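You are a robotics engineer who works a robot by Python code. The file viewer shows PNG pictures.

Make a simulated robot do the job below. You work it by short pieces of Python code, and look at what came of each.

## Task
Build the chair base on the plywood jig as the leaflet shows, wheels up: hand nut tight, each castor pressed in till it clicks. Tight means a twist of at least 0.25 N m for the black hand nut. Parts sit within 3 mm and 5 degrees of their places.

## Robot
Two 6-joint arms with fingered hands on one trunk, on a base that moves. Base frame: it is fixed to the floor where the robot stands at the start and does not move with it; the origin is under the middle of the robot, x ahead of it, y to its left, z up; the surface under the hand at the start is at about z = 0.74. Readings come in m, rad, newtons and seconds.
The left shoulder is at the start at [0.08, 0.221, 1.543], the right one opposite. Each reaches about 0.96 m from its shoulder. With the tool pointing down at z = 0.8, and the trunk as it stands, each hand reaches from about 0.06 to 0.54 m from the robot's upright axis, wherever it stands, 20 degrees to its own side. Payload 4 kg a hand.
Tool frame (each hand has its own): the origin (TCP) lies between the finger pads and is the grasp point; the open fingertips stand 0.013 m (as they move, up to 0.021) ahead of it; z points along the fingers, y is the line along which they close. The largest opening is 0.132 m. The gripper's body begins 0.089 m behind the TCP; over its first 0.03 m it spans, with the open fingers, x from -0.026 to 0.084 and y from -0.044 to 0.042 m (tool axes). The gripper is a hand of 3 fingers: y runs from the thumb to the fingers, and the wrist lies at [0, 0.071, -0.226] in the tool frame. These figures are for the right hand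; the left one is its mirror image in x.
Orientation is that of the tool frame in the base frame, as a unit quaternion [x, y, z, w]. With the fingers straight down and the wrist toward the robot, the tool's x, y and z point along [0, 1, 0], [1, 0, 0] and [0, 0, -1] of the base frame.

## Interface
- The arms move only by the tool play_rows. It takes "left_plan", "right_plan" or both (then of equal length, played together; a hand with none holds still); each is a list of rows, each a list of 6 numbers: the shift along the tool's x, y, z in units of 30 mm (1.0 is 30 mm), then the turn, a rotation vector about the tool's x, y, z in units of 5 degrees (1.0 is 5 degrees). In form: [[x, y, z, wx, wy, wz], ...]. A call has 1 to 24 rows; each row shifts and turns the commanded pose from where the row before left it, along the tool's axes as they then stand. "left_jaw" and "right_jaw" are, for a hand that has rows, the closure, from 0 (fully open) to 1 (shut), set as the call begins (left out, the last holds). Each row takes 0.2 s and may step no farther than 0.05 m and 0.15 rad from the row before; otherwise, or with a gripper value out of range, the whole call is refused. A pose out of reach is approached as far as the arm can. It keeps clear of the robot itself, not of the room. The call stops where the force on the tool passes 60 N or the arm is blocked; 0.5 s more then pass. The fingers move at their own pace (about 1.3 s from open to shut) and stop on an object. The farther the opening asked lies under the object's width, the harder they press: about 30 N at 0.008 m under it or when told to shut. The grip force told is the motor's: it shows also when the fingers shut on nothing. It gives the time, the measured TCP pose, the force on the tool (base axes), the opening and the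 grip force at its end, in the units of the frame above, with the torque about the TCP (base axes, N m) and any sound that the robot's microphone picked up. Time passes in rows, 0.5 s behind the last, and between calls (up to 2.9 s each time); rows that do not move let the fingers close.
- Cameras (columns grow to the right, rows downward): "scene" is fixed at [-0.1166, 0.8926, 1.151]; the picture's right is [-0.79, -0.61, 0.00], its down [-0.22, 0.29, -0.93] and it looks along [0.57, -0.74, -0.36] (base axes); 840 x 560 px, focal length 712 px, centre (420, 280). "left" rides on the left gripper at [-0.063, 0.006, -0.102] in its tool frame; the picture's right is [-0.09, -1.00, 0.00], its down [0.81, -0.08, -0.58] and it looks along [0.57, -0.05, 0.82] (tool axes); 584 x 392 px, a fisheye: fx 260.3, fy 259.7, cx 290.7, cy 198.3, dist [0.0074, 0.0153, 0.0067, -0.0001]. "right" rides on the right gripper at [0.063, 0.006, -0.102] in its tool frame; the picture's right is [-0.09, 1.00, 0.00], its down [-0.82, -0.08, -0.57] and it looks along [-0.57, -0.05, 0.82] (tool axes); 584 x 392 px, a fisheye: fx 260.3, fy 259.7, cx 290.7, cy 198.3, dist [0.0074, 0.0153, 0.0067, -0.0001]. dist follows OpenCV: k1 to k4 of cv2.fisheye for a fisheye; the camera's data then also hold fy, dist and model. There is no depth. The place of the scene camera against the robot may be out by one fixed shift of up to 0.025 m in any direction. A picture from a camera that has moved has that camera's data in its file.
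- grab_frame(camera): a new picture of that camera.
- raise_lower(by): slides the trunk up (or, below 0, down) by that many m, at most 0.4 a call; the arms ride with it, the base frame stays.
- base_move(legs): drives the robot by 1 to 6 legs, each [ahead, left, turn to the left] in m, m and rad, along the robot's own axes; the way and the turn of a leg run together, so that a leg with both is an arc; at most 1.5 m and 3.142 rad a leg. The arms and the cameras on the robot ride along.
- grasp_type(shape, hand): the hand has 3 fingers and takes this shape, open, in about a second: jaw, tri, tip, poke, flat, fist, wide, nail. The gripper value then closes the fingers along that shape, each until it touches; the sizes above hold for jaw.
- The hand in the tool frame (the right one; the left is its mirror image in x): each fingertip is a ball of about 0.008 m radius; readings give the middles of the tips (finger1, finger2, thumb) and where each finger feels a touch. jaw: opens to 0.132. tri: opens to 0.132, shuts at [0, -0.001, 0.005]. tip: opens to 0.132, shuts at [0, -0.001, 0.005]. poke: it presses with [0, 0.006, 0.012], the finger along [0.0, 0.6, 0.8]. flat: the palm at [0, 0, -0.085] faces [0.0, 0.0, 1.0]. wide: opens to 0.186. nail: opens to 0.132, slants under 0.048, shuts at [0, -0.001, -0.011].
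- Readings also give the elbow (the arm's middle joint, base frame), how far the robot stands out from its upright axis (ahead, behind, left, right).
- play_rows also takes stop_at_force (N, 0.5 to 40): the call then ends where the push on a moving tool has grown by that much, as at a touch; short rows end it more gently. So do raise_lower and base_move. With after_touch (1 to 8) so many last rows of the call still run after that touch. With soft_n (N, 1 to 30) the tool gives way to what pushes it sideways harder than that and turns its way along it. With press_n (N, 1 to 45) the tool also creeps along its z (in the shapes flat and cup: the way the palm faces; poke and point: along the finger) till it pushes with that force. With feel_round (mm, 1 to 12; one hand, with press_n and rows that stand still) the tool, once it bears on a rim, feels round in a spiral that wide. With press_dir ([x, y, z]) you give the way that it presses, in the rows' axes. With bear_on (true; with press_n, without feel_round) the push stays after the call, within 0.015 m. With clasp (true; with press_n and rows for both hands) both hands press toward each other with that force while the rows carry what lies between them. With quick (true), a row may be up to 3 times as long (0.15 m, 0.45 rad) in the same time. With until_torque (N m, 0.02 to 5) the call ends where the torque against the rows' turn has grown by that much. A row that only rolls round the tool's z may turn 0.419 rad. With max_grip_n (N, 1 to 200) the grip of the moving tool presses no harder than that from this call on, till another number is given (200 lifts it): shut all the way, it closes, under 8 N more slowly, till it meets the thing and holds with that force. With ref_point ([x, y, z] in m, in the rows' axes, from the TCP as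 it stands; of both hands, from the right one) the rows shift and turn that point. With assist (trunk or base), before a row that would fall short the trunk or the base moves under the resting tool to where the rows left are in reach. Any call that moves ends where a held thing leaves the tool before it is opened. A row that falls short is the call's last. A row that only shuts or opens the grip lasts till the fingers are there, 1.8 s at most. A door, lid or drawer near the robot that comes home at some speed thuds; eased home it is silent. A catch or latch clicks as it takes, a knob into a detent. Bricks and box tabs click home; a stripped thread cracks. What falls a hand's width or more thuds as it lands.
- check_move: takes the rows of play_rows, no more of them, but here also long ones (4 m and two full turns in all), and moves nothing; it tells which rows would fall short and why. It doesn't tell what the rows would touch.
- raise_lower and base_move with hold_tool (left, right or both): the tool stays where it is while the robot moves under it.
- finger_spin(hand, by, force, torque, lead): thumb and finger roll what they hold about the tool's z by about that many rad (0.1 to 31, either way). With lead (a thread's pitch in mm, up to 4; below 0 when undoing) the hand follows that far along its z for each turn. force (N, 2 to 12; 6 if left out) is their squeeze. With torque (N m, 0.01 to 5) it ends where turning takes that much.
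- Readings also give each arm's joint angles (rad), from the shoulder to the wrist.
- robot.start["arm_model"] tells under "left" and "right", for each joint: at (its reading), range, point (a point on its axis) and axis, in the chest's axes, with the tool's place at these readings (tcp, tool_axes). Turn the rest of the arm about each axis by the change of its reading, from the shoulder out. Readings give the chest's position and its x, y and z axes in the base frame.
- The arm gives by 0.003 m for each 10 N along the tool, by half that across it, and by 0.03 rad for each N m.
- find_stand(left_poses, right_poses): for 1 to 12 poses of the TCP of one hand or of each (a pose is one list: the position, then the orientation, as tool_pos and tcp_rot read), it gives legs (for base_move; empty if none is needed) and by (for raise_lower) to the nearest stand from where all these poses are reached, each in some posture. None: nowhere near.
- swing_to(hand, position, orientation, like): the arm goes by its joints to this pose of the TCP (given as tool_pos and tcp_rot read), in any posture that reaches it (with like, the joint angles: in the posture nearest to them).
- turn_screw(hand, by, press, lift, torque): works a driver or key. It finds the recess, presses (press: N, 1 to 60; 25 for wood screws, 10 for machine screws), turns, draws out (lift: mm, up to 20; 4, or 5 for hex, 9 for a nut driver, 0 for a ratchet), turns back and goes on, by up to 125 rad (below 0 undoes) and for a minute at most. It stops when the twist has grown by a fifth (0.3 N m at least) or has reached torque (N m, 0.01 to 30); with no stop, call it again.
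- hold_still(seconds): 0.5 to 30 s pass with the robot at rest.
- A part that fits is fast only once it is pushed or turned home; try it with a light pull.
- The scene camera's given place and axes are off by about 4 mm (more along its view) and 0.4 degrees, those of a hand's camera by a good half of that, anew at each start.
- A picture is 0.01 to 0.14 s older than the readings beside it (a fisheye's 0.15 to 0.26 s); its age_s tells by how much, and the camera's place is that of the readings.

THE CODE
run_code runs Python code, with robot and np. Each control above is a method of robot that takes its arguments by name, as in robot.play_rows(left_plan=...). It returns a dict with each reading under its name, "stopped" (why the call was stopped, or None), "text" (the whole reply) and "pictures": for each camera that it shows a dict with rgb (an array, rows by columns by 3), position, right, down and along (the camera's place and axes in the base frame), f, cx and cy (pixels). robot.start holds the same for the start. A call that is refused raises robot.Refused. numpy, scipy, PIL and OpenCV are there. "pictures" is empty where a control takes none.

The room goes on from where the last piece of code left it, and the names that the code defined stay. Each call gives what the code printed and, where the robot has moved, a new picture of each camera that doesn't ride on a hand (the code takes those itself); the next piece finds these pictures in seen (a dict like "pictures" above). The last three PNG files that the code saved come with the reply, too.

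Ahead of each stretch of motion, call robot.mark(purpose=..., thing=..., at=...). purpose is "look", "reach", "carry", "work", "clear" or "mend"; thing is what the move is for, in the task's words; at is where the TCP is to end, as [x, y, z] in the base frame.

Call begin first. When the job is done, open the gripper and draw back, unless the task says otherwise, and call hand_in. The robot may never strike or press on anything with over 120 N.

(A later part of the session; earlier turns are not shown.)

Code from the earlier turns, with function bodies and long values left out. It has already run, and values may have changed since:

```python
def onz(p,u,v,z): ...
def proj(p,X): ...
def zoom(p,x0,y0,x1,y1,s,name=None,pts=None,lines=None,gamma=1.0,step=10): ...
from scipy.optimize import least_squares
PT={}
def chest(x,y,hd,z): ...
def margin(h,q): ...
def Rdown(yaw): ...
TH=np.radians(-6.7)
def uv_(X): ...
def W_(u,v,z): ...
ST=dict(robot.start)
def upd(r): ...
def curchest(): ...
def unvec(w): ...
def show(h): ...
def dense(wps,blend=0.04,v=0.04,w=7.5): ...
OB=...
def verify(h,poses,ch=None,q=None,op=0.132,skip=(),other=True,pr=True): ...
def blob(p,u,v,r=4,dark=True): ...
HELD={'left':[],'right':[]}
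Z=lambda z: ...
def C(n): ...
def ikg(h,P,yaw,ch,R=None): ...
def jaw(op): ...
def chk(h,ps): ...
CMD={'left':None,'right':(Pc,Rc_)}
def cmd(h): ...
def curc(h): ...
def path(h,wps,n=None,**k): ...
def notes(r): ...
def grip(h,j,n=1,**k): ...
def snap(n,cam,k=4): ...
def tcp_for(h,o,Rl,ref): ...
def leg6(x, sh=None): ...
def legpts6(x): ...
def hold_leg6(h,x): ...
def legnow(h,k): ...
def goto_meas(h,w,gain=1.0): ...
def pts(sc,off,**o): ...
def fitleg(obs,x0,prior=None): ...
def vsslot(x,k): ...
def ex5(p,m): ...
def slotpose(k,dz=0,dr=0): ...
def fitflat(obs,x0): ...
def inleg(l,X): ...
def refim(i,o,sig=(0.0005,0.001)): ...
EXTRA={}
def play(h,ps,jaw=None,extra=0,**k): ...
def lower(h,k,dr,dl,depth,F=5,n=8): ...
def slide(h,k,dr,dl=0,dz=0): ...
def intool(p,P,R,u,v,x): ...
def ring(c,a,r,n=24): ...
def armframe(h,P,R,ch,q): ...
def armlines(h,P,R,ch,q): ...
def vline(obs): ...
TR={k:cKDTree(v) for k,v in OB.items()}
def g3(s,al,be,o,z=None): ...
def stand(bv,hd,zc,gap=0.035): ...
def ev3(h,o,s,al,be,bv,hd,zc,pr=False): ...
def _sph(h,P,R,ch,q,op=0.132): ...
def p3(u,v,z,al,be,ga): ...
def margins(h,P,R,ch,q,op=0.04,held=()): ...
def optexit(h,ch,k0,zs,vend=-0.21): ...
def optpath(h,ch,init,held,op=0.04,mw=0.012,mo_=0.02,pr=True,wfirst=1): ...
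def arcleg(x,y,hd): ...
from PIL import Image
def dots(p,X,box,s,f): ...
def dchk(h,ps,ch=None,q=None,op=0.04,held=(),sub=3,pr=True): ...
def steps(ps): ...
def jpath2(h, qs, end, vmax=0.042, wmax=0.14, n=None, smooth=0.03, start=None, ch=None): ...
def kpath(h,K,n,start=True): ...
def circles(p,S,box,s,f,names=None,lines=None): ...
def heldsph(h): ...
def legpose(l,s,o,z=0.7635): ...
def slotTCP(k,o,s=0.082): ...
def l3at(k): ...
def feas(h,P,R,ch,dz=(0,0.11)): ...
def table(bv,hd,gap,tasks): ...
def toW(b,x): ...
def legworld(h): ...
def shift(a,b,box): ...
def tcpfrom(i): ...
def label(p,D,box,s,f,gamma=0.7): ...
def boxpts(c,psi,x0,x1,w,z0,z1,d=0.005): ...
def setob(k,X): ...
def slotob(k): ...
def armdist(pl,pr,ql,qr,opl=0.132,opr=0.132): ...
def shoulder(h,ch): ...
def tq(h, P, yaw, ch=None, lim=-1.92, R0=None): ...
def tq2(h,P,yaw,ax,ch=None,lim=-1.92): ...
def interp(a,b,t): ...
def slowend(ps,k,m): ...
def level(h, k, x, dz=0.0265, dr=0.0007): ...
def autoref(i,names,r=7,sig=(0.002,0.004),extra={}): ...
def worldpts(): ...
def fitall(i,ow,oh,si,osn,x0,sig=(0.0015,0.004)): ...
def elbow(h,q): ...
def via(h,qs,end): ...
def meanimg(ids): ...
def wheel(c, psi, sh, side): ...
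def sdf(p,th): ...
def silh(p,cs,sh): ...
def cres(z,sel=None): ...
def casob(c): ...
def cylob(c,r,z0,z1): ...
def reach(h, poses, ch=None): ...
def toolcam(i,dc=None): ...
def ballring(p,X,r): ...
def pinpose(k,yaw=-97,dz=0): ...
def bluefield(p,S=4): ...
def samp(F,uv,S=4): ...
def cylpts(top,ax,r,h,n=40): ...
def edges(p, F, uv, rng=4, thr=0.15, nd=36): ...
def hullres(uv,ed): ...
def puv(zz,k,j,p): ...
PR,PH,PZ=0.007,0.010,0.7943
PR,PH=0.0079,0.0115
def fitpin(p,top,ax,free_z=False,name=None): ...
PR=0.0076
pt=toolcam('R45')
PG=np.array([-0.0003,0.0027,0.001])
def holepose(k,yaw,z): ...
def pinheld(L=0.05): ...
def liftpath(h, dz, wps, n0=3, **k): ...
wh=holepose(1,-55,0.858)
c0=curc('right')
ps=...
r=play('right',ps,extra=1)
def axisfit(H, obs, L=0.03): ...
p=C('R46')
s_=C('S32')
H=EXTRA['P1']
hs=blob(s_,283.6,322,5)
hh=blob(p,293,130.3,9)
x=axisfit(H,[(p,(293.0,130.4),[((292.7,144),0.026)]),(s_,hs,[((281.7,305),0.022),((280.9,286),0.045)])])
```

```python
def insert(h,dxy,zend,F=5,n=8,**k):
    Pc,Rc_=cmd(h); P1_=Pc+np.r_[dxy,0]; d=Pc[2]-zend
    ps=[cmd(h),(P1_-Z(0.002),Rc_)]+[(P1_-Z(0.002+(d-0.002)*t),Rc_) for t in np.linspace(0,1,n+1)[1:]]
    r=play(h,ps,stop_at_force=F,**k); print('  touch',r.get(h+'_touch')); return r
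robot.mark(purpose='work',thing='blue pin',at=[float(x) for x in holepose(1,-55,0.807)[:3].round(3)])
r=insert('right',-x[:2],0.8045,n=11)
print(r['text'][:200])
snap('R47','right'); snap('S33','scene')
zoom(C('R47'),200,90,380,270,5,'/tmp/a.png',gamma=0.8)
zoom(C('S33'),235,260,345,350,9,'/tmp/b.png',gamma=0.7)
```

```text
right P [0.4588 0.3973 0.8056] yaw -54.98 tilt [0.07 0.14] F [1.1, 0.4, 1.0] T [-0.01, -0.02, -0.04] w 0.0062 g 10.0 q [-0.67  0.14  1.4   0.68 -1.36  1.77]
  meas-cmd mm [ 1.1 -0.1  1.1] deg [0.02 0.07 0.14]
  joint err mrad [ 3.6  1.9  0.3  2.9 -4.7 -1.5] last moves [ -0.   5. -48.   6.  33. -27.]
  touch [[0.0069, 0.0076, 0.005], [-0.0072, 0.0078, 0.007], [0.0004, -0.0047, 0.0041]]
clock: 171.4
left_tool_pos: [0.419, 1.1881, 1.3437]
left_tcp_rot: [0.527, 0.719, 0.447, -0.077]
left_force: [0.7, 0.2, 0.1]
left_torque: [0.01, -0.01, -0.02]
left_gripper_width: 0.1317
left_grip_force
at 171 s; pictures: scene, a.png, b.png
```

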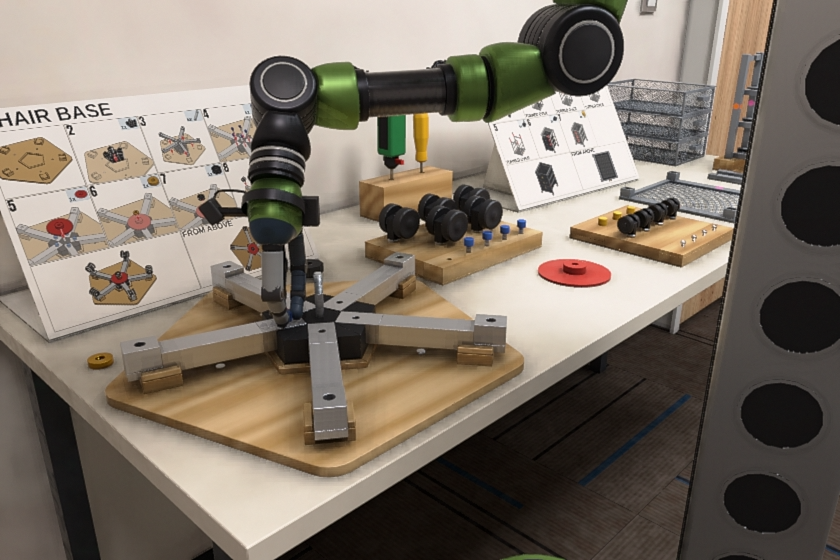

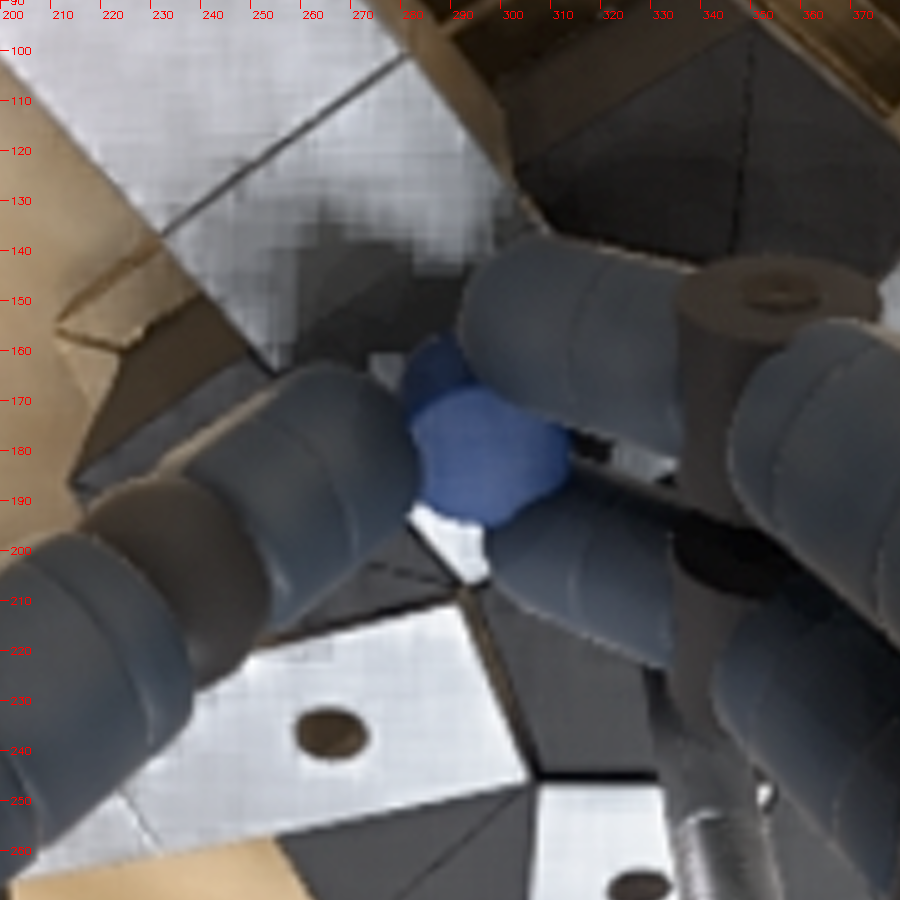

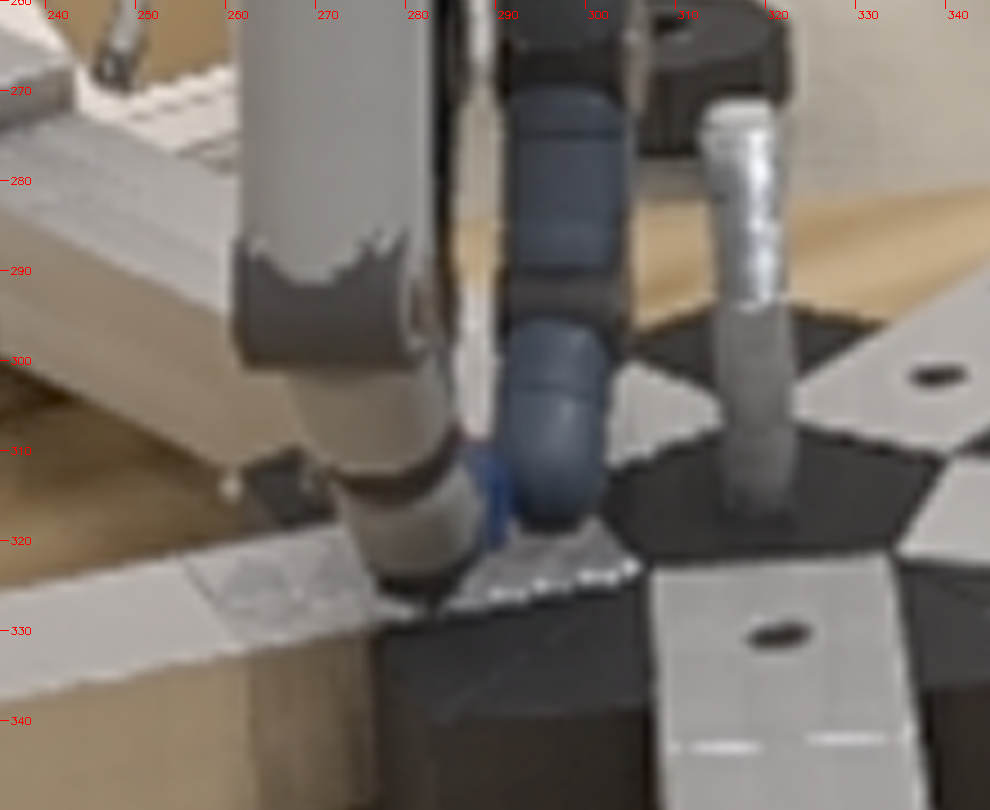

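```python
Pc,Rc_=cmd('right')
r=play('right',[cmd('right')]+[(Pc-Z(d),Rc_) for d in(0.0015,0.003,0.0045)],stop_at_force=6); print(r.get('right_touch'),r['right_fingertips'])
print([l for l in r['text'].split('\n') if 'sound' in l or 'click' in l or 'heard' in l])
snap('S34','scene'); zoom(C('S34'),235,260,345,350,9,'/tmp/b.png',gamma=0.7)
```

```text
STOPPED stopped in row 3 (right hand): the force on the tool changed by as much as was asked; the commanded pose now lies on the row's line, as far along as the tool got
  >> stopped in row 3 (right hand): the force on the tool changed by as much as was asked; the commanded pose now lies on the row's line, as far along as the tool got
right P [0.4586 0.3974 0.8054] yaw -54.98 tilt [0.07 0.14] F [-0.3, -0.1, 2.3] T [-0.02, 0.07, -0.01] w 0.0062 g 9.7 q [-0.67  0.14  1.4   0.68 -1.36  1.77]
[[0.0068, 0.0067, 0.0055], [-0.0072, 0.0076, 0.0069], [0.001, -0.0052, 0.0029]] [[0.0122, 0.0101, 0.005], [-0.012, 0.0099, 0.0055], [-0.0003, -0.0112, 0.0033]]
[]
at 173 s; pictures: scene, b.png
```

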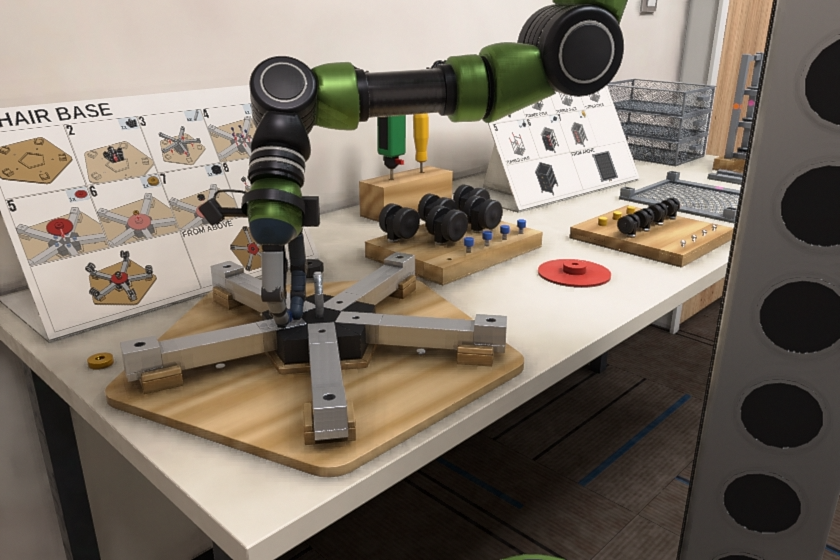

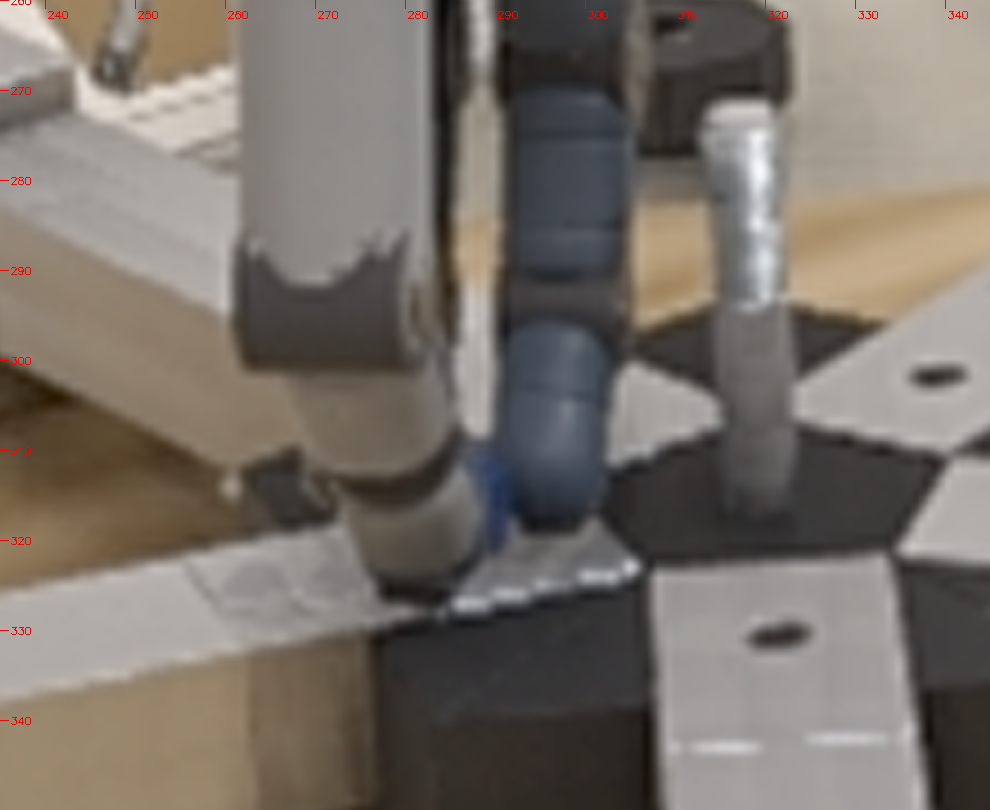

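```python
POFF=np.array([0.0001,0.0024,0])
def topin(k,hole,yaw=-97,via=None):
    HELD['right']=[]; Pp=pinpose(k,yaw)[0]+POFF; c0=curc('right')
    wps=[np.r_[c0[:2],0.878 if hole in(1,2) else 0.86,c0[3],0,0]]+([] if via is None else [np.array(v,float) for v in via])+[np.r_[Pp[:2]+[-0.004,0.03],0.848,yaw,0,0],np.r_[Pp[:2],0.826,yaw,0,0]]
    ps=liftpath('right',0.022,wps,n0=2); steps(ps); q_,em,mm,wo=verify('right',ps[2:],op=0.023)
    assert chk('right',ps) and wo[0]>0.004 and em<1e-3
    robot.mark(purpose='clear',thing='blue pin',at=[float(x) for x in wps[0][:3].round(3)])
    grip('right',jaw(0.023))
    robot.mark(purpose='reach',thing='blue pin',at=[float(x) for x in Pp.round(3)])
    return play('right',ps,extra=1)
def seatview(si,name='/tmp/b.png'):
    L_=[]
    for k in range(5):
        P_=cylpts(EXTRA['P%d'%k]+Z(PH),Z(-1),PR,PH); L_+=[P_[40:80],P_[80:]]
    a=zoom(C(si),265,265,375,345,8,gamma=0.7); b=zoom(C(si),265,265,375,345,8,gamma=0.7,lines=L_); Image.fromarray(np.concatenate([a,b],0)).save(name)
del OB['pin1'],TR['pin1']; setob('set1',cylob(EXTRA['P1'],0.008,0.795,0.807))
r=topin(2,1,via=[(0.495,0.33,0.88,-65,0,0)])
snap('R48','right'); snap('S35','scene'); seatview('S35')
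Pc,Rc_=cmd('right'); a=fitpin(toolcam('R48'),[0,0.0027,Pc[2]-PZ+0.001],Z(1),name='/tmp/a.png')
```

```text
max step 0.041 m 0.091 rad
right 12 rows; ikerr 0.0000 margin (0.36, 4, 12) dq 0.17 clear (0.011, 'set1', 'ftip', 0) other arm 0.323 qend [ 0.47 -0.4   1.97  0.7  -1.65  1.48]
right hand would fall short: row 12, 13, 14 (row 12: the arm would meet the robot's body; short by 0.01 m and 0.017 rad; another posture of the arm reaches the last pose; with assist the robot looks for a place from which the rows are in reach)
Traceback (most recent call last):
  File "code149", line 17, in <module>
    r=topin(2,1,via=[(0.495,0.33,0.88,-65,0,0)])
  File "code149", line 6, in topin
    assert chk('right',ps) and wo[0]>0.004 and em<1e-3
           ^^^^^^^^^^^^^^^^^^^^^^^^^^^^^^^^^^^^^^^^^^^
AssertionError
at 173 s; pictures: scene
```

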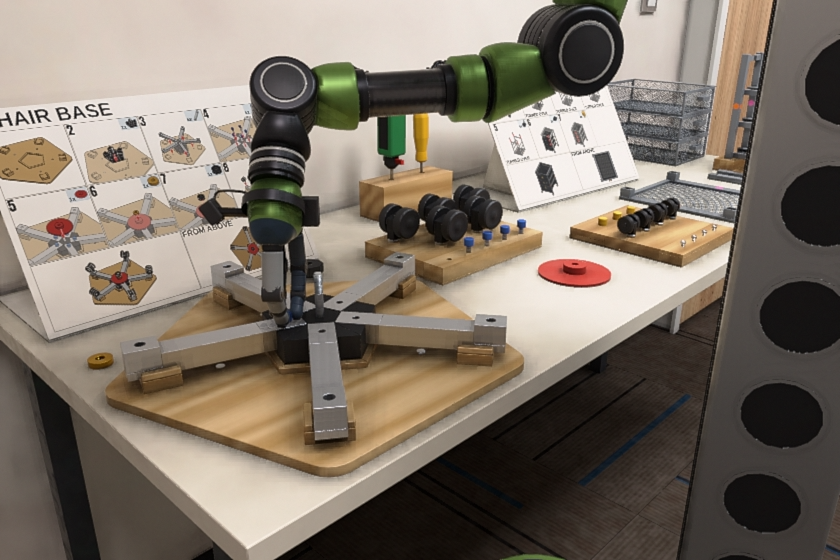

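```python
def bodym(h,q):
    e=elbow(h,q)*[1,1 if h=='right' else -1,1]; d=np.hypot(max(e[0]+0.061,0),max(-e[1]-0.119,0))-0.07
    if e[0]<0.16 and e[1]>-0.4: d=min(d,max(-e[1]-0.15,e[0]-0.16))
    return d
def score(h,P,yaw,c_,dz):
    m=9
    for d in dz:
        q,e,rel=ikg(h,np.array(P)+Z(d),yaw,c_)
        if e>1e-3: return -1
        m=min(m,margin(h,q),q[2]-0.3,bodym(h,q)*8)
    return m
def bestyaw(h,P,yaws,c_,dz): return max((round(score(h,P,y,c_,dz),2),y) for y in yaws)
SOC={k:EXTRA['S%d'%k] for k in range(5)}
def tasks(c_):
    o={}
    for k in(2,5): o['pin%d'%k]=bestyaw('right',np.r_[PT['pin%d'%k][:2],0.794],(-97,-110) if k==5 else(-97,),c_,(0,0.04))
    o['plate']=bestyaw('right',(0.319,-0.074,0.762),(-150,-120,-90,-60,-30),c_,(0,0.04))
    o['washer']=bestyaw('right',(0.626,0.531,0.755),(-110,-90,-70,-50),c_,(0,0.03))
    o['nut']=bestyaw('right',(0.6375,0.183,0.762),(-130,-97,-70),c_,(0,0.03))
    o['hub']=bestyaw('right',(0.441,0.357,0.81),(-90,-60,-30),c_,(0,0.07))
    return o
print(uv_(np.r_[ST['robot x, y, heading'][:2],0]),np.degrees(ST['robot x, y, heading'][2]-TH),tasks(curchest()))
out=[]
for hd in(-10,0,10,20):
  for bv in(0.12,0.2,0.26):
    for bu in(-0.04,0.02,0.08):
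      b=W_(bu,bv,0)
      for zc in(1.35,1.45):
        o=tasks(chest(b[0],b[1],np.radians(hd)+TH,zc)); out.append((min(v[0] for k,v in o.items() if k!='washer'),hd,bv,bu,zc,o))
out.sort(key=lambda x:-x[0])
for o in out[:14]: print(o[:5],{k:(float(v[0]),v[1]) for k,v in o[5].items()})
```

```text
[0.0806 0.2019 0.    ] 20.049916626548182 {'pin2': (np.float64(-0.04), -97), 'pin5': (np.float64(0.08), -110), 'plate': (np.float64(-0.32), -30), 'washer': (-1, -50), 'nut': (np.float64(0.55), -97), 'hub': (np.float64(0.5), -90)}
(np.float64(0.41), 0, 0.12, 0.08, 1.45) {'pin2': (0.58, -97), 'pin5': (0.44, -110), 'plate': (0.46, -150), 'washer': (-1.0, -50), 'nut': (0.41, -130), 'hub': (0.62, -60)}
(np.float64(0.27), -10, 0.12, 0.02, 1.35) {'pin2': (0.31, -97), 'pin5': (0.27, -110), 'plate': (0.4, -120), 'washer': (-1.0, -50), 'nut': (0.35, -130), 'hub': (0.63, -90)}
(np.float64(0.25), -10, 0.12, 0.08, 1.35) {'pin2': (0.34, -97), 'pin5': (0.25, -110), 'plate': (0.29, -120), 'washer': (-1.0, -50), 'nut': (0.57, -97), 'hub': (0.42, -60)}
(np.float64(0.24), 0, 0.12, 0.02, 1.35) {'pin2': (0.32, -97), 'pin5': (0.24, -110), 'plate': (0.28, -150), 'washer': (-1.0, -50), 'nut': (0.46, -97), 'hub': (0.56, -90)}
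(np.float64(0.23), 0, 0.12, 0.08, 1.35) {'pin2': (0.35, -97), 'pin5': (0.23, -110), 'plate': (0.23, -90), 'washer': (-1.0, -50), 'nut': (0.72, -97), 'hub': (0.41, -60)}
(np.float64(0.2), 10, 0.26, -0.04, 1.45) {'pin2': (0.29, -97), 'pin5': (0.23, -110), 'plate': (0.2, -120), 'washer': (-1.0, -50), 'nut': (0.44, -130), 'hub': (0.35, -60)}
(np.float64(0.18), -10, 0.26, 0.02, 1.45) {'pin2': (0.34, -97), 'pin5': (0.28, -110), 'plate': (0.33, -120), 'washer': (-1.0, -50), 'nut': (0.18, -130), 'hub': (0.39, -60)}
(np.float64(0.18), 0, 0.12, -0.04, 1.35) {'pin2': (0.33, -97), 'pin5': (0.26, -110), 'plate': (0.38, -120), 'washer': (-1.0, -50), 'nut': (0.18, -130), 'hub': (0.67, -90)}
(np.float64(0.18), 0, 0.2, 0.02, 1.45) {'pin2': (0.41, -97), 'pin5': (0.32, -110), 'plate': (0.18, -90), 'washer': (-1.0, -50), 'nut': (0.39, -130), 'hub': (0.74, -90)}
(np.float64(0.17), -10, 0.2, 0.08, 1.45) {'pin2': (0.43, -97), 'pin5': (0.33, -110), 'plate': (0.17, -90), 'washer': (-1.0, -50), 'nut': (0.5, -130), 'hub': (0.21, -30)}
(np.float64(0.16), 10, 0.2, -0.04, 1.45) {'pin2': (0.39, -97), 'pin5': (0.31, -110), 'plate': (0.16, -90), 'washer': (-1.0, -50), 'nut': (0.24, -130), 'hub': (0.74, -90)}
(np.float64(0.15), -10, 0.2, 0.02, 1.35) {'pin2': (0.22, -97), 'pin5': (0.15, -110), 'plate': (0.27, -120), 'washer': (-1.0, -50), 'nut': (0.55, -130), 'hub': (0.54, -90)}
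(np.float64(0.15), 0, 0.2, -0.04, 1.35) {'pin2': (0.21, -97), 'pin5': (0.15, -110), 'plate': (0.3, -120), 'washer': (-1.0, -50), 'nut': (0.55, -130), 'hub': (0.53, -90)}
(np.float64(0.13), -10, 0.26, -0.04, 1.35) {'pin2': (0.16, -97), 'pin5': (0.13, -110), 'plate': (0.46, -150), 'washer': (-1.0, -50), 'nut': (0.36, -130), 'hub': (0.47, -90)}
at 173 s; pictures: none, as the robot has not moved
```

```python
HELD['right']=[]; Pc,Rc_=cmd('right')
robot.mark(purpose='clear',thing='blue pin',at=[float(Pc[0].round(3)),float(Pc[1].round(3)),0.89])
grip('right',jaw(0.023))
r=play('right',[cmd('right')]+[(Pc+Z(0.086*t),Rc_) for t in(0.12,0.42,0.8,1)])
robot.mark(purpose='reach',thing='blue pin',at=[float(x) for x in pinpose(2)[0].round(3)])
bC=W_(0.08,0.125,0); lg=[float(x) for x in arcleg(bC[0],bC[1],TH)]; print(lg)
r=upd(robot.base_move(legs=[lg])); print(r['stopped'],r['robot x, y, heading'],r['chest position']); CMD.update(left=None,right=None); show('right'); show('left')
snap('R48','right'); snap('S35','scene'); seatview('S35'); ch=curchest()
zoom(C('R48'),0,0,584,392,2,'/tmp/a.png',gamma=0.8,pts=[EXTRA[a+str(k)] for a in 'PS' for k in range(5)]+[PT['pin%d'%k] for k in range(2,6)])
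```

```text
right P [0.4589 0.3972 0.8053] yaw -55.09 tilt [0.07 0.14] F [-1.0, 0.2, 1.9] T [-0.07, -0.04, -0.01] w 0.025 g 0.1 q [-0.67  0.14  1.39  0.68 -1.36  1.77]
  tips [[0.0124, 0.0203, 0.0058], [-0.0116, 0.022, 0.0051], [0.0, -0.0204, 0.0044]] touch [None, [-0.0107, 0.0213, 0.014], None]
right P [0.4571 0.3965 0.8915] yaw -55.09 tilt [0.11 0.03] F [0.4, 0.9, 0.3] T [-0.03, 0.05, -0.04] w 0.0235 g 0.0 q [-0.67  0.13  1.66  0.66 -1.55  1.93]
  meas-cmd mm [-0.2 -1.6  0.2] deg [-0.08  0.13  0.02]
  joint err mrad [ 2.6 -4.9  6.5  1.9 -0.6 -0.6] last moves [   0.   -2.  223.  -15. -173.  138.]
[-0.014, -0.076, -0.3499]
None [0.0931, 0.1241, -0.114] [0.0947, 0.1239, 1.4477]
right P [0.4961 0.1875 0.8918] yaw -74.94 tilt [-0.02  0.11] F [0.4, -0.4, 0.5] T [-0.01, 0.01, 0.0] w 0.0235 g 0.1 q [-0.67  0.14  1.65  0.66 -1.56  1.93]
left P [0.7321 0.9423 1.3426] yaw -2.63 tilt [ 37.02 -39.11] F [-0.5, 0.3, 0.1] T [-0.01, 0.03, -0.01] w 0.1317 g 0.0 q [ 0.92  1.17  1.08 -0.48 -1.78 -0.82]
at 178 s; pictures: scene, b.png, a.png
```

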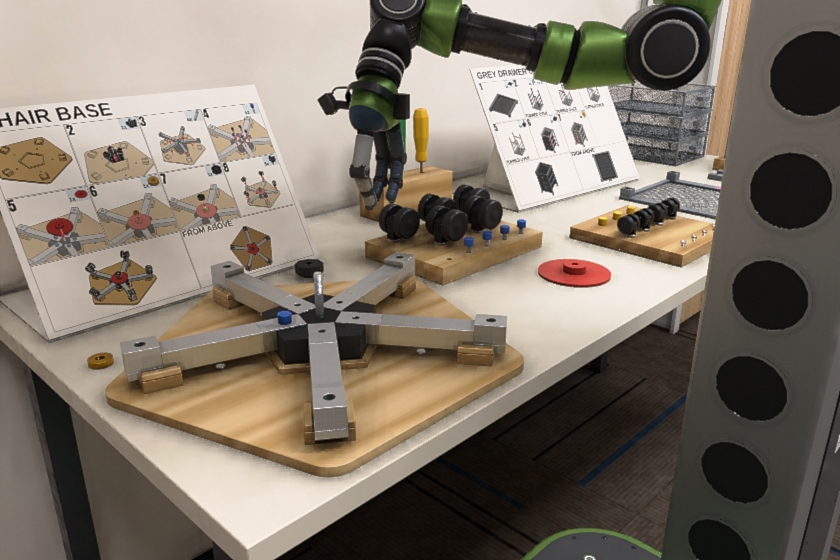

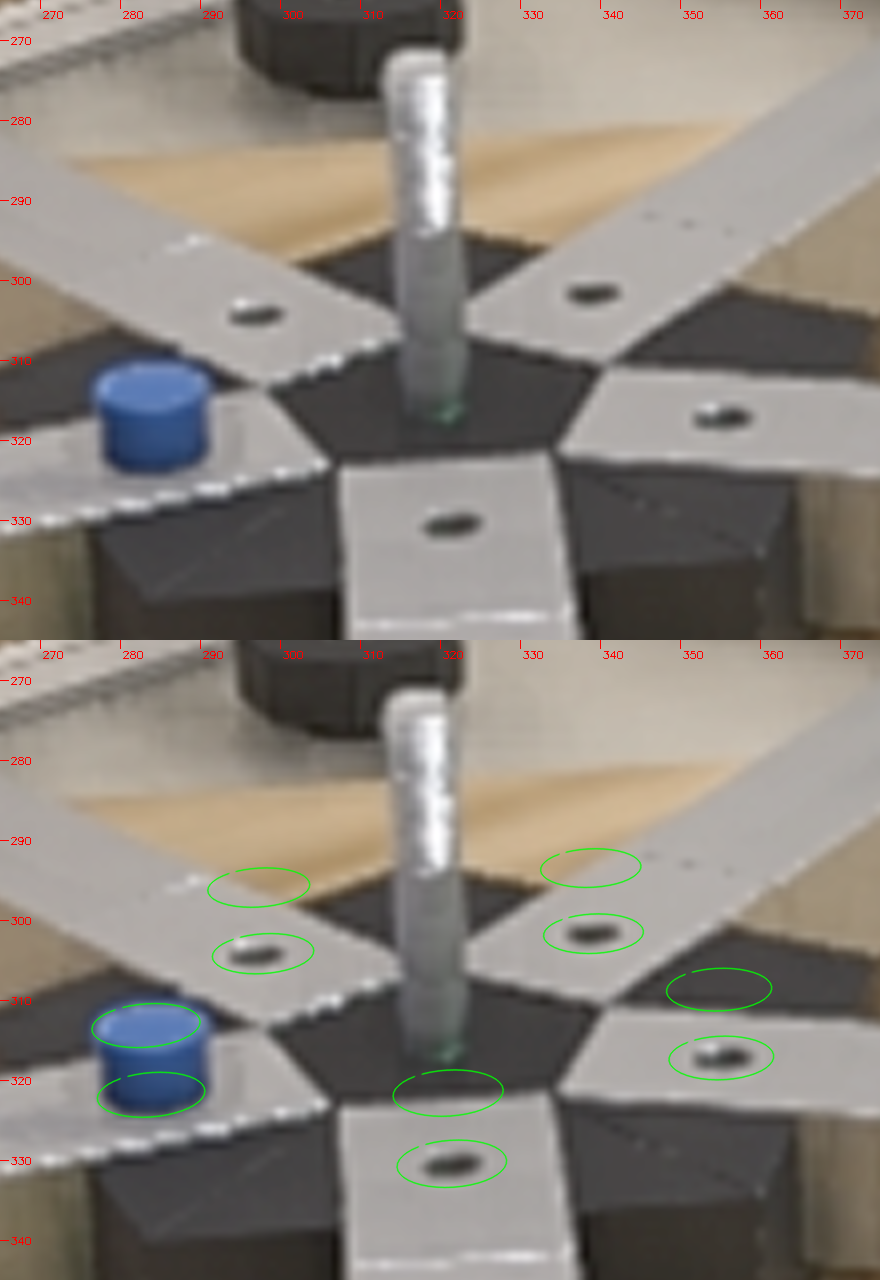

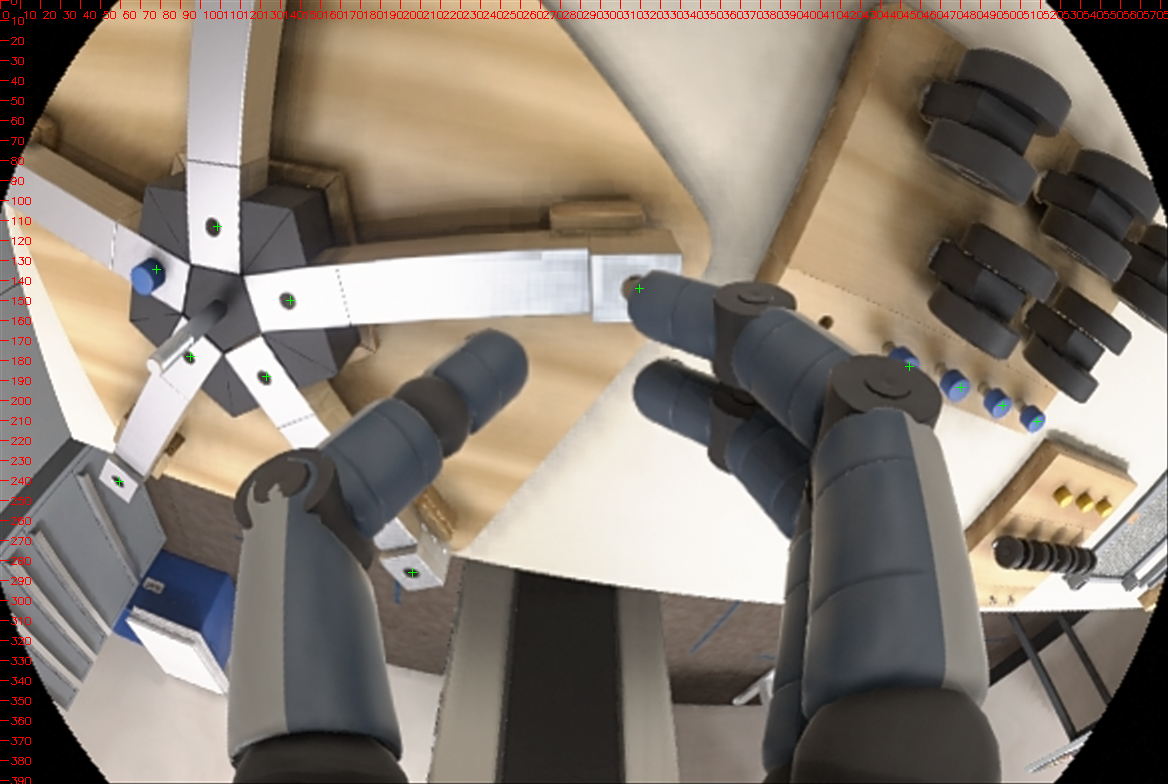

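```python
NI=[49,36]
def shot():
    a,b='R%d'%NI[0],'S%d'%NI[1]; NI[0]+=1; NI[1]+=1; snap(a,'right'); snap(b,'scene'); return a,b
def pinover(k,yaw=-97,pre=[],lift=0):
    HELD['right']=[]; Pp=pinpose(k,yaw)[0]+POFF
    wps=[np.array(v,float) for v in pre]+[np.r_[Pp[:2]+[-0.003,0.035],0.85,yaw,0,0],np.r_[Pp[:2],0.824,yaw,0,0]]
    ps=liftpath('right',lift,wps,n0=2) if lift else path('right',wps)
    steps(ps); q_,em,mm,wo=verify('right',ps[2:],op=0.023)
    assert chk('right',ps+[(Pp,Rdown(yaw))]) and wo[0]>0.004 and em<1e-3
    if lift:
        robot.mark(purpose='clear',thing='blue pin',at=[float(x) for x in wps[0][:3].round(3)]); grip('right',jaw(0.023))
    robot.mark(purpose='reach',thing='blue pin',at=[float(x) for x in Pp.round(3)])
    play('right',ps,extra=1); ri,si=shot(); Pc,Rc_=cmd('right')
    return fitpin(toolcam(ri),[0,0.0027,Pc[2]-PZ+0.001],Z(1),name='/tmp/a.png')
a=pinover(2)
```

```text
max step 0.035 m 0.091 rad
right 5 rows; ikerr 0.0000 margin (0.53, 4, 1) dq 0.08 clear (0.012, 'cas1', 'ftip', 5) other arm 0.326 qend [-0.28 -0.17  1.79  0.67 -1.42  1.82]
every row is in reach
right P [0.4633 0.0144 0.8239] yaw -96.77 tilt [0. 0.] F [-0.3, 0.6, 0.0] T [0.03, 0.03, 0.01] w 0.0235 g 0.1 q [-0.29 -0.18  1.8   0.68 -1.42  1.82]
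  meas-cmd mm [ 0.5 -0.3 -0.1] deg [0.23 0.   0.  ]
  joint err mrad [ 1.5  1.9 -2.1  0.9 -3.3 -4.5] last moves [ 180.  -70.  -34.   28.   23. -141.]
  pin [-0.0014  0.0029  0.0307] 16 bias 0.60 rms 0.67
at 180 s; pictures: scene, a.png
```

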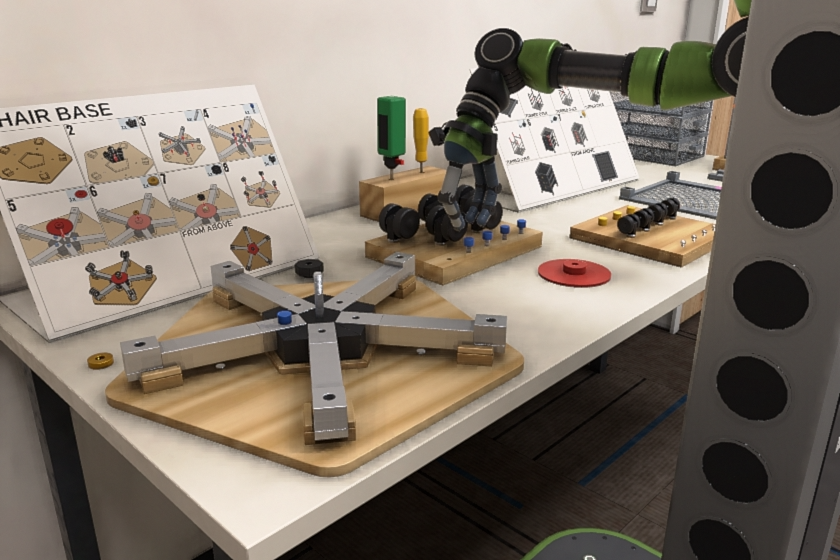

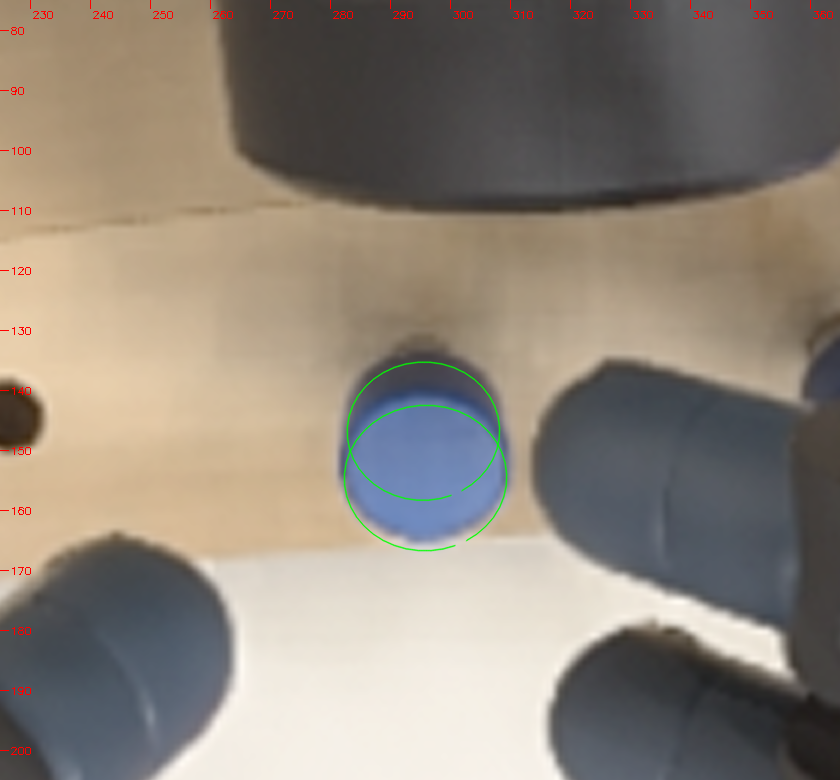

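```python
def pintop(p,z,guess=(0,0.0027)):
    c=proj(p,np.array([[guess[0],guess[1],z]]))[0]; g=p['rgb'].astype(float); f=g[...,2]-g[...,0]; ys,xs=np.mgrid[:f.shape[0],:f.shape[1]]
    for _ in range(3):
        d=np.hypot(xs-c[0],ys-c[1]); ref=np.median(f[d<6]); w=np.clip((f/ref-0.45)/0.35,0,1)*(d<19); c=np.array([(w*xs).sum(),(w*ys).sum()])/w.sum()
    X=onz(p,*c,z); print('  top px',c.round(1),'tool',X.round(4),'area',round(w.sum())); return X
for i,z_ in(('R43',0.0425),('R44',0.001),('R49',0.0307)): a=pintop(toolcam(i),z_)
def pindown(a):
    Pc,Rc_=cmd('right'); Pg=Pc+Rc_@np.r_[a[0]+0.0003,a[1]-0.003,0]; Pg[2]=0.7935
    assert np.linalg.norm((Pg-Pc)[:2])<0.004
    ps=[cmd('right')]+[(np.r_[Pc[:2]+(Pg-Pc)[:2]*min(1,t*2.5),Pc[2]+(Pg-Pc)[2]*t],Rc_) for t in(0.2,0.58,0.88,1)]
    r=play('right',ps); assert np.linalg.norm(r['right_force'])<3
    r=grip('right',1.0,max_grip_n=10); assert 0.004<r['right_gripper_width']<0.01 and all(t is not None for t in r['right_touch']); return r
def tohole(k,pin,yaw,via=[],zc=0.868):
    HELD['right']=pinheld(0.045); wh=holepose(k,yaw,0.8485); c0=curc('right')
    ps=liftpath('right',0.034,[np.r_[c0[:2]+[0,0.012],0.862,c0[3],0,0]]+[np.array(v,float) for v in via]+[np.r_[wh[:2],zc,yaw,0,0],wh],blend=0.03); steps(ps)
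    for n in('pin%d'%pin,):
        OB.pop(n,None); TR.pop(n,None)
    q_,em,mm,wo=verify('right',ps[4:],op=0.007); assert chk('right',ps+[unvec(holepose(k,yaw,0.805))]) and wo[0]>0.005 and em<1e-3
    robot.mark(purpose='carry',thing='blue pin',at=[float(x) for x in holepose(k,yaw,0.806)[:3].round(3)])
    r=play('right',ps,extra=1); print(r.get('right_touch')); ri,si=shot(); H=EXTRA['P%d'%k]
    c=proj(C(si),H[None])[0]; zoom(C(si),int(c[0])-22,int(c[1])-42,int(c[0])+22,int(c[1])+8,18,'/tmp/b.png',gamma=0.8); zoom(C(ri),270,115,320,170,16,'/tmp/a.png'); return ri,si
pindown(a)
ri,si=tohole(2,2,-92,via=[(0.385,0.30,0.875,-93,0,0)],zc=0.872)
```

```text
top px [289.3 144.9] tool [ 0.0002 -0.0006  0.0425] area 451
  top px [297.4 180. ] tool [0.0004 0.0032 0.001 ] area 688
  top px [295.8 152.3] tool [0.0005 0.003  0.0307] area 506
right P [0.463  0.0141 0.7943] yaw -96.77 tilt [0. 0.] F [0.6, -0.2, 0.9] T [-0.03, 0.04, 0.0] w 0.0235 g 0.0 q [-0.29 -0.18  1.71  0.68 -1.36  1.77]
  meas-cmd mm [-0.6 -0.5  0.8] deg [0.23 0.   0.  ]
  joint err mrad [ 1.4 -1.2  3.5  0.4 -5.2 -2.9] last moves [  0.   8. -79.   9.  55. -46.]
right P [0.4631 0.0141 0.7941] yaw -96.77 tilt [0. 0.] F [-0.5, -1.2, 0.0] T [0.0, 0.02, 0.01] w 0.0056 g 9.9 q [-0.29 -0.18  1.71  0.68 -1.36  1.76]
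  tips [[0.011, 0.0095, 0.0045], [-0.0128, 0.0121, 0.0058], [-0.0006, -0.011, 0.0037]] touch [[0.0063, 0.0055, 0.0047], [-0.007, 0.0085, 0.0039], [0.0, -0.0042, 0.0041]]
max step 0.039 m 0.010 rad
right 11 rows; ikerr 0.0000 margin (0.46, 5, 8) dq 0.14 clear (0.008, 'leg2', 'held', 11) other arm 0.233 qend [-1.14  0.33  1.26  0.39 -1.    2.51]
every row is in reach
right P [0.4096 0.3875 0.8493] yaw -92.18 tilt [-0.   -0.23] F [0.7, -0.4, -0.2] T [0.02, -0.02, -0.01] w 0.0063 g 10.2 q [-1.14  0.32  1.28  0.38 -1.    2.52]
  meas-cmd mm [ 0.1 -0.8  0.8] deg [-0.18 -0.   -0.23]
  joint err mrad [-0.9 -4.   8.1 -6.4 -0.5  5.3] last moves [ -39.  176. -316.   13.  140.  -32.]
[[0.0071, 0.0077, 0.005], [-0.0072, 0.0083, 0.0056], [0.0, -0.0041, 0.0042]]
at 186 s; pictures: scene, b.png, a.png
```

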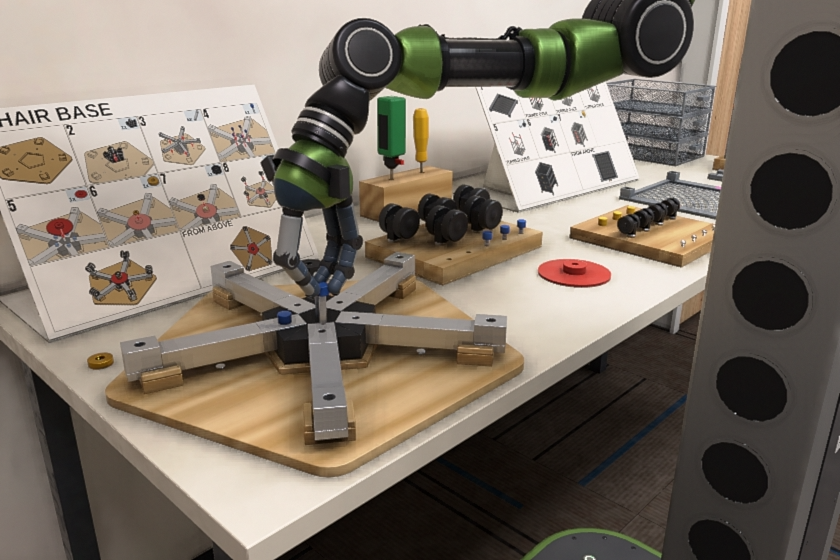

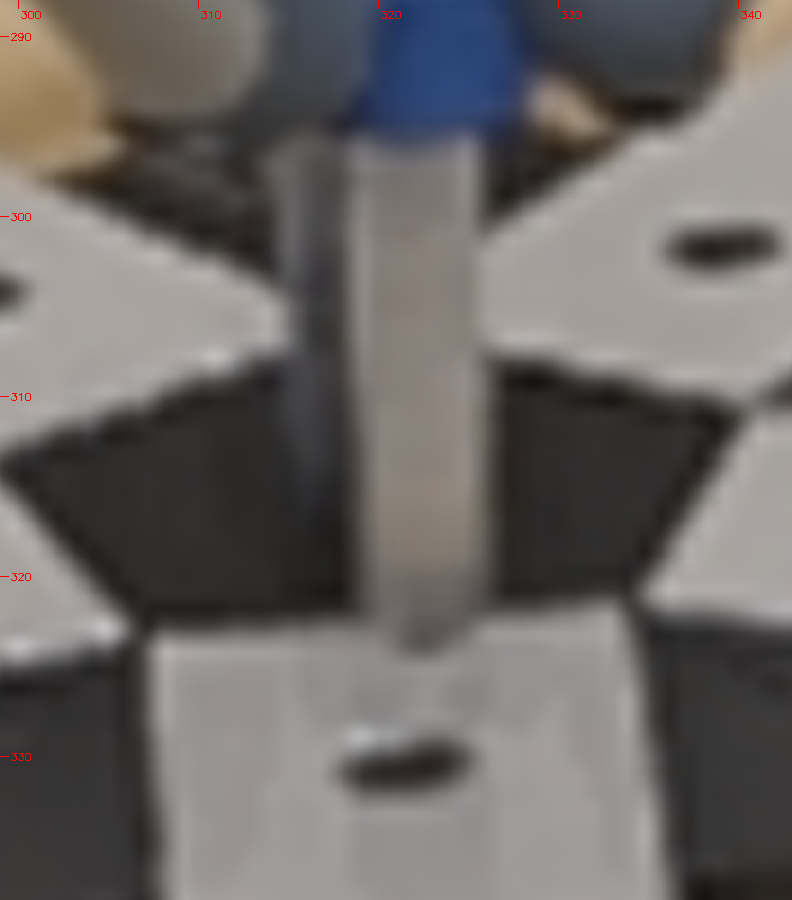

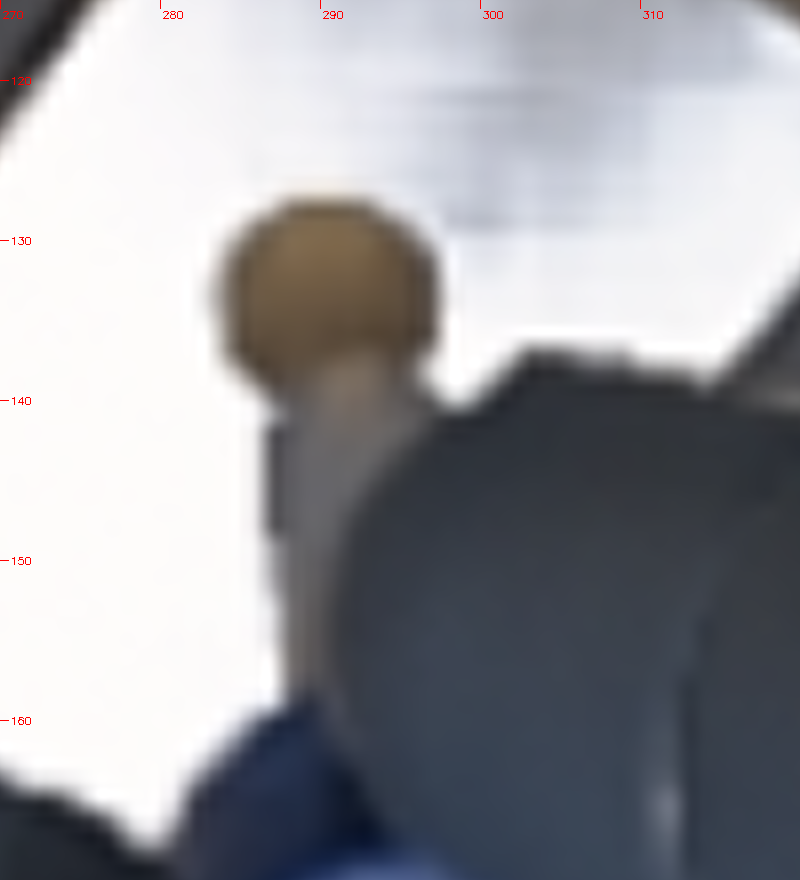

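```python
H=EXTRA['P2']
x=axisfit(H,[(C(ri),(290.7,133.7),[((292.7,145),0.016)]),(C(si),(321.45,330.5),[((322.7,318),0.016),((322.1,298),0.042)])])
def pinin(k,x,yaw):
    robot.mark(purpose='work',thing='blue pin',at=[float(v) for v in holepose(k,yaw,0.806)[:3].round(3)])
    assert np.linalg.norm(x[:2])<0.0035
    r=insert('right',-x[:2],0.8015,F=6,n=10); ri,si=shot(); zoom(C(si),265,265,375,345,8,'/tmp/b.png',gamma=0.7); zoom(C(ri),200,90,380,270,4,'/tmp/a.png',gamma=0.8); return r
r=pinin(2,x,-92)
```

```text
offset mm [-2.23 -0.87] +- [0.46 0.24] lean deg [-0.5 -0.5] res [ 0.  -0.3  0.3 -0.4 -0.4]
STOPPED stopped in row 11 (right hand): the force on the tool changed by as much as was asked; the commanded pose now lies on the row's line, as far along as the tool got
  >> stopped in row 11 (right hand): the force on the tool changed by as much as was asked; the commanded pose now lies on the row's line, as far along as the tool got
right P [0.4135 0.3907 0.8052] yaw -92.18 tilt [-0.   -0.23] F [-0.5, -0.4, 1.7] T [-0.01, 0.01, 0.02] w 0.0055 g 9.4 q [-1.14  0.35  1.11  0.42 -0.87  2.45]
  touch [[0.0064, 0.0066, 0.0054], [-0.0065, 0.0077, 0.0047], [0.0002, -0.0036, 0.0038]]
at 189 s; pictures: scene, b.png, a.png
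```

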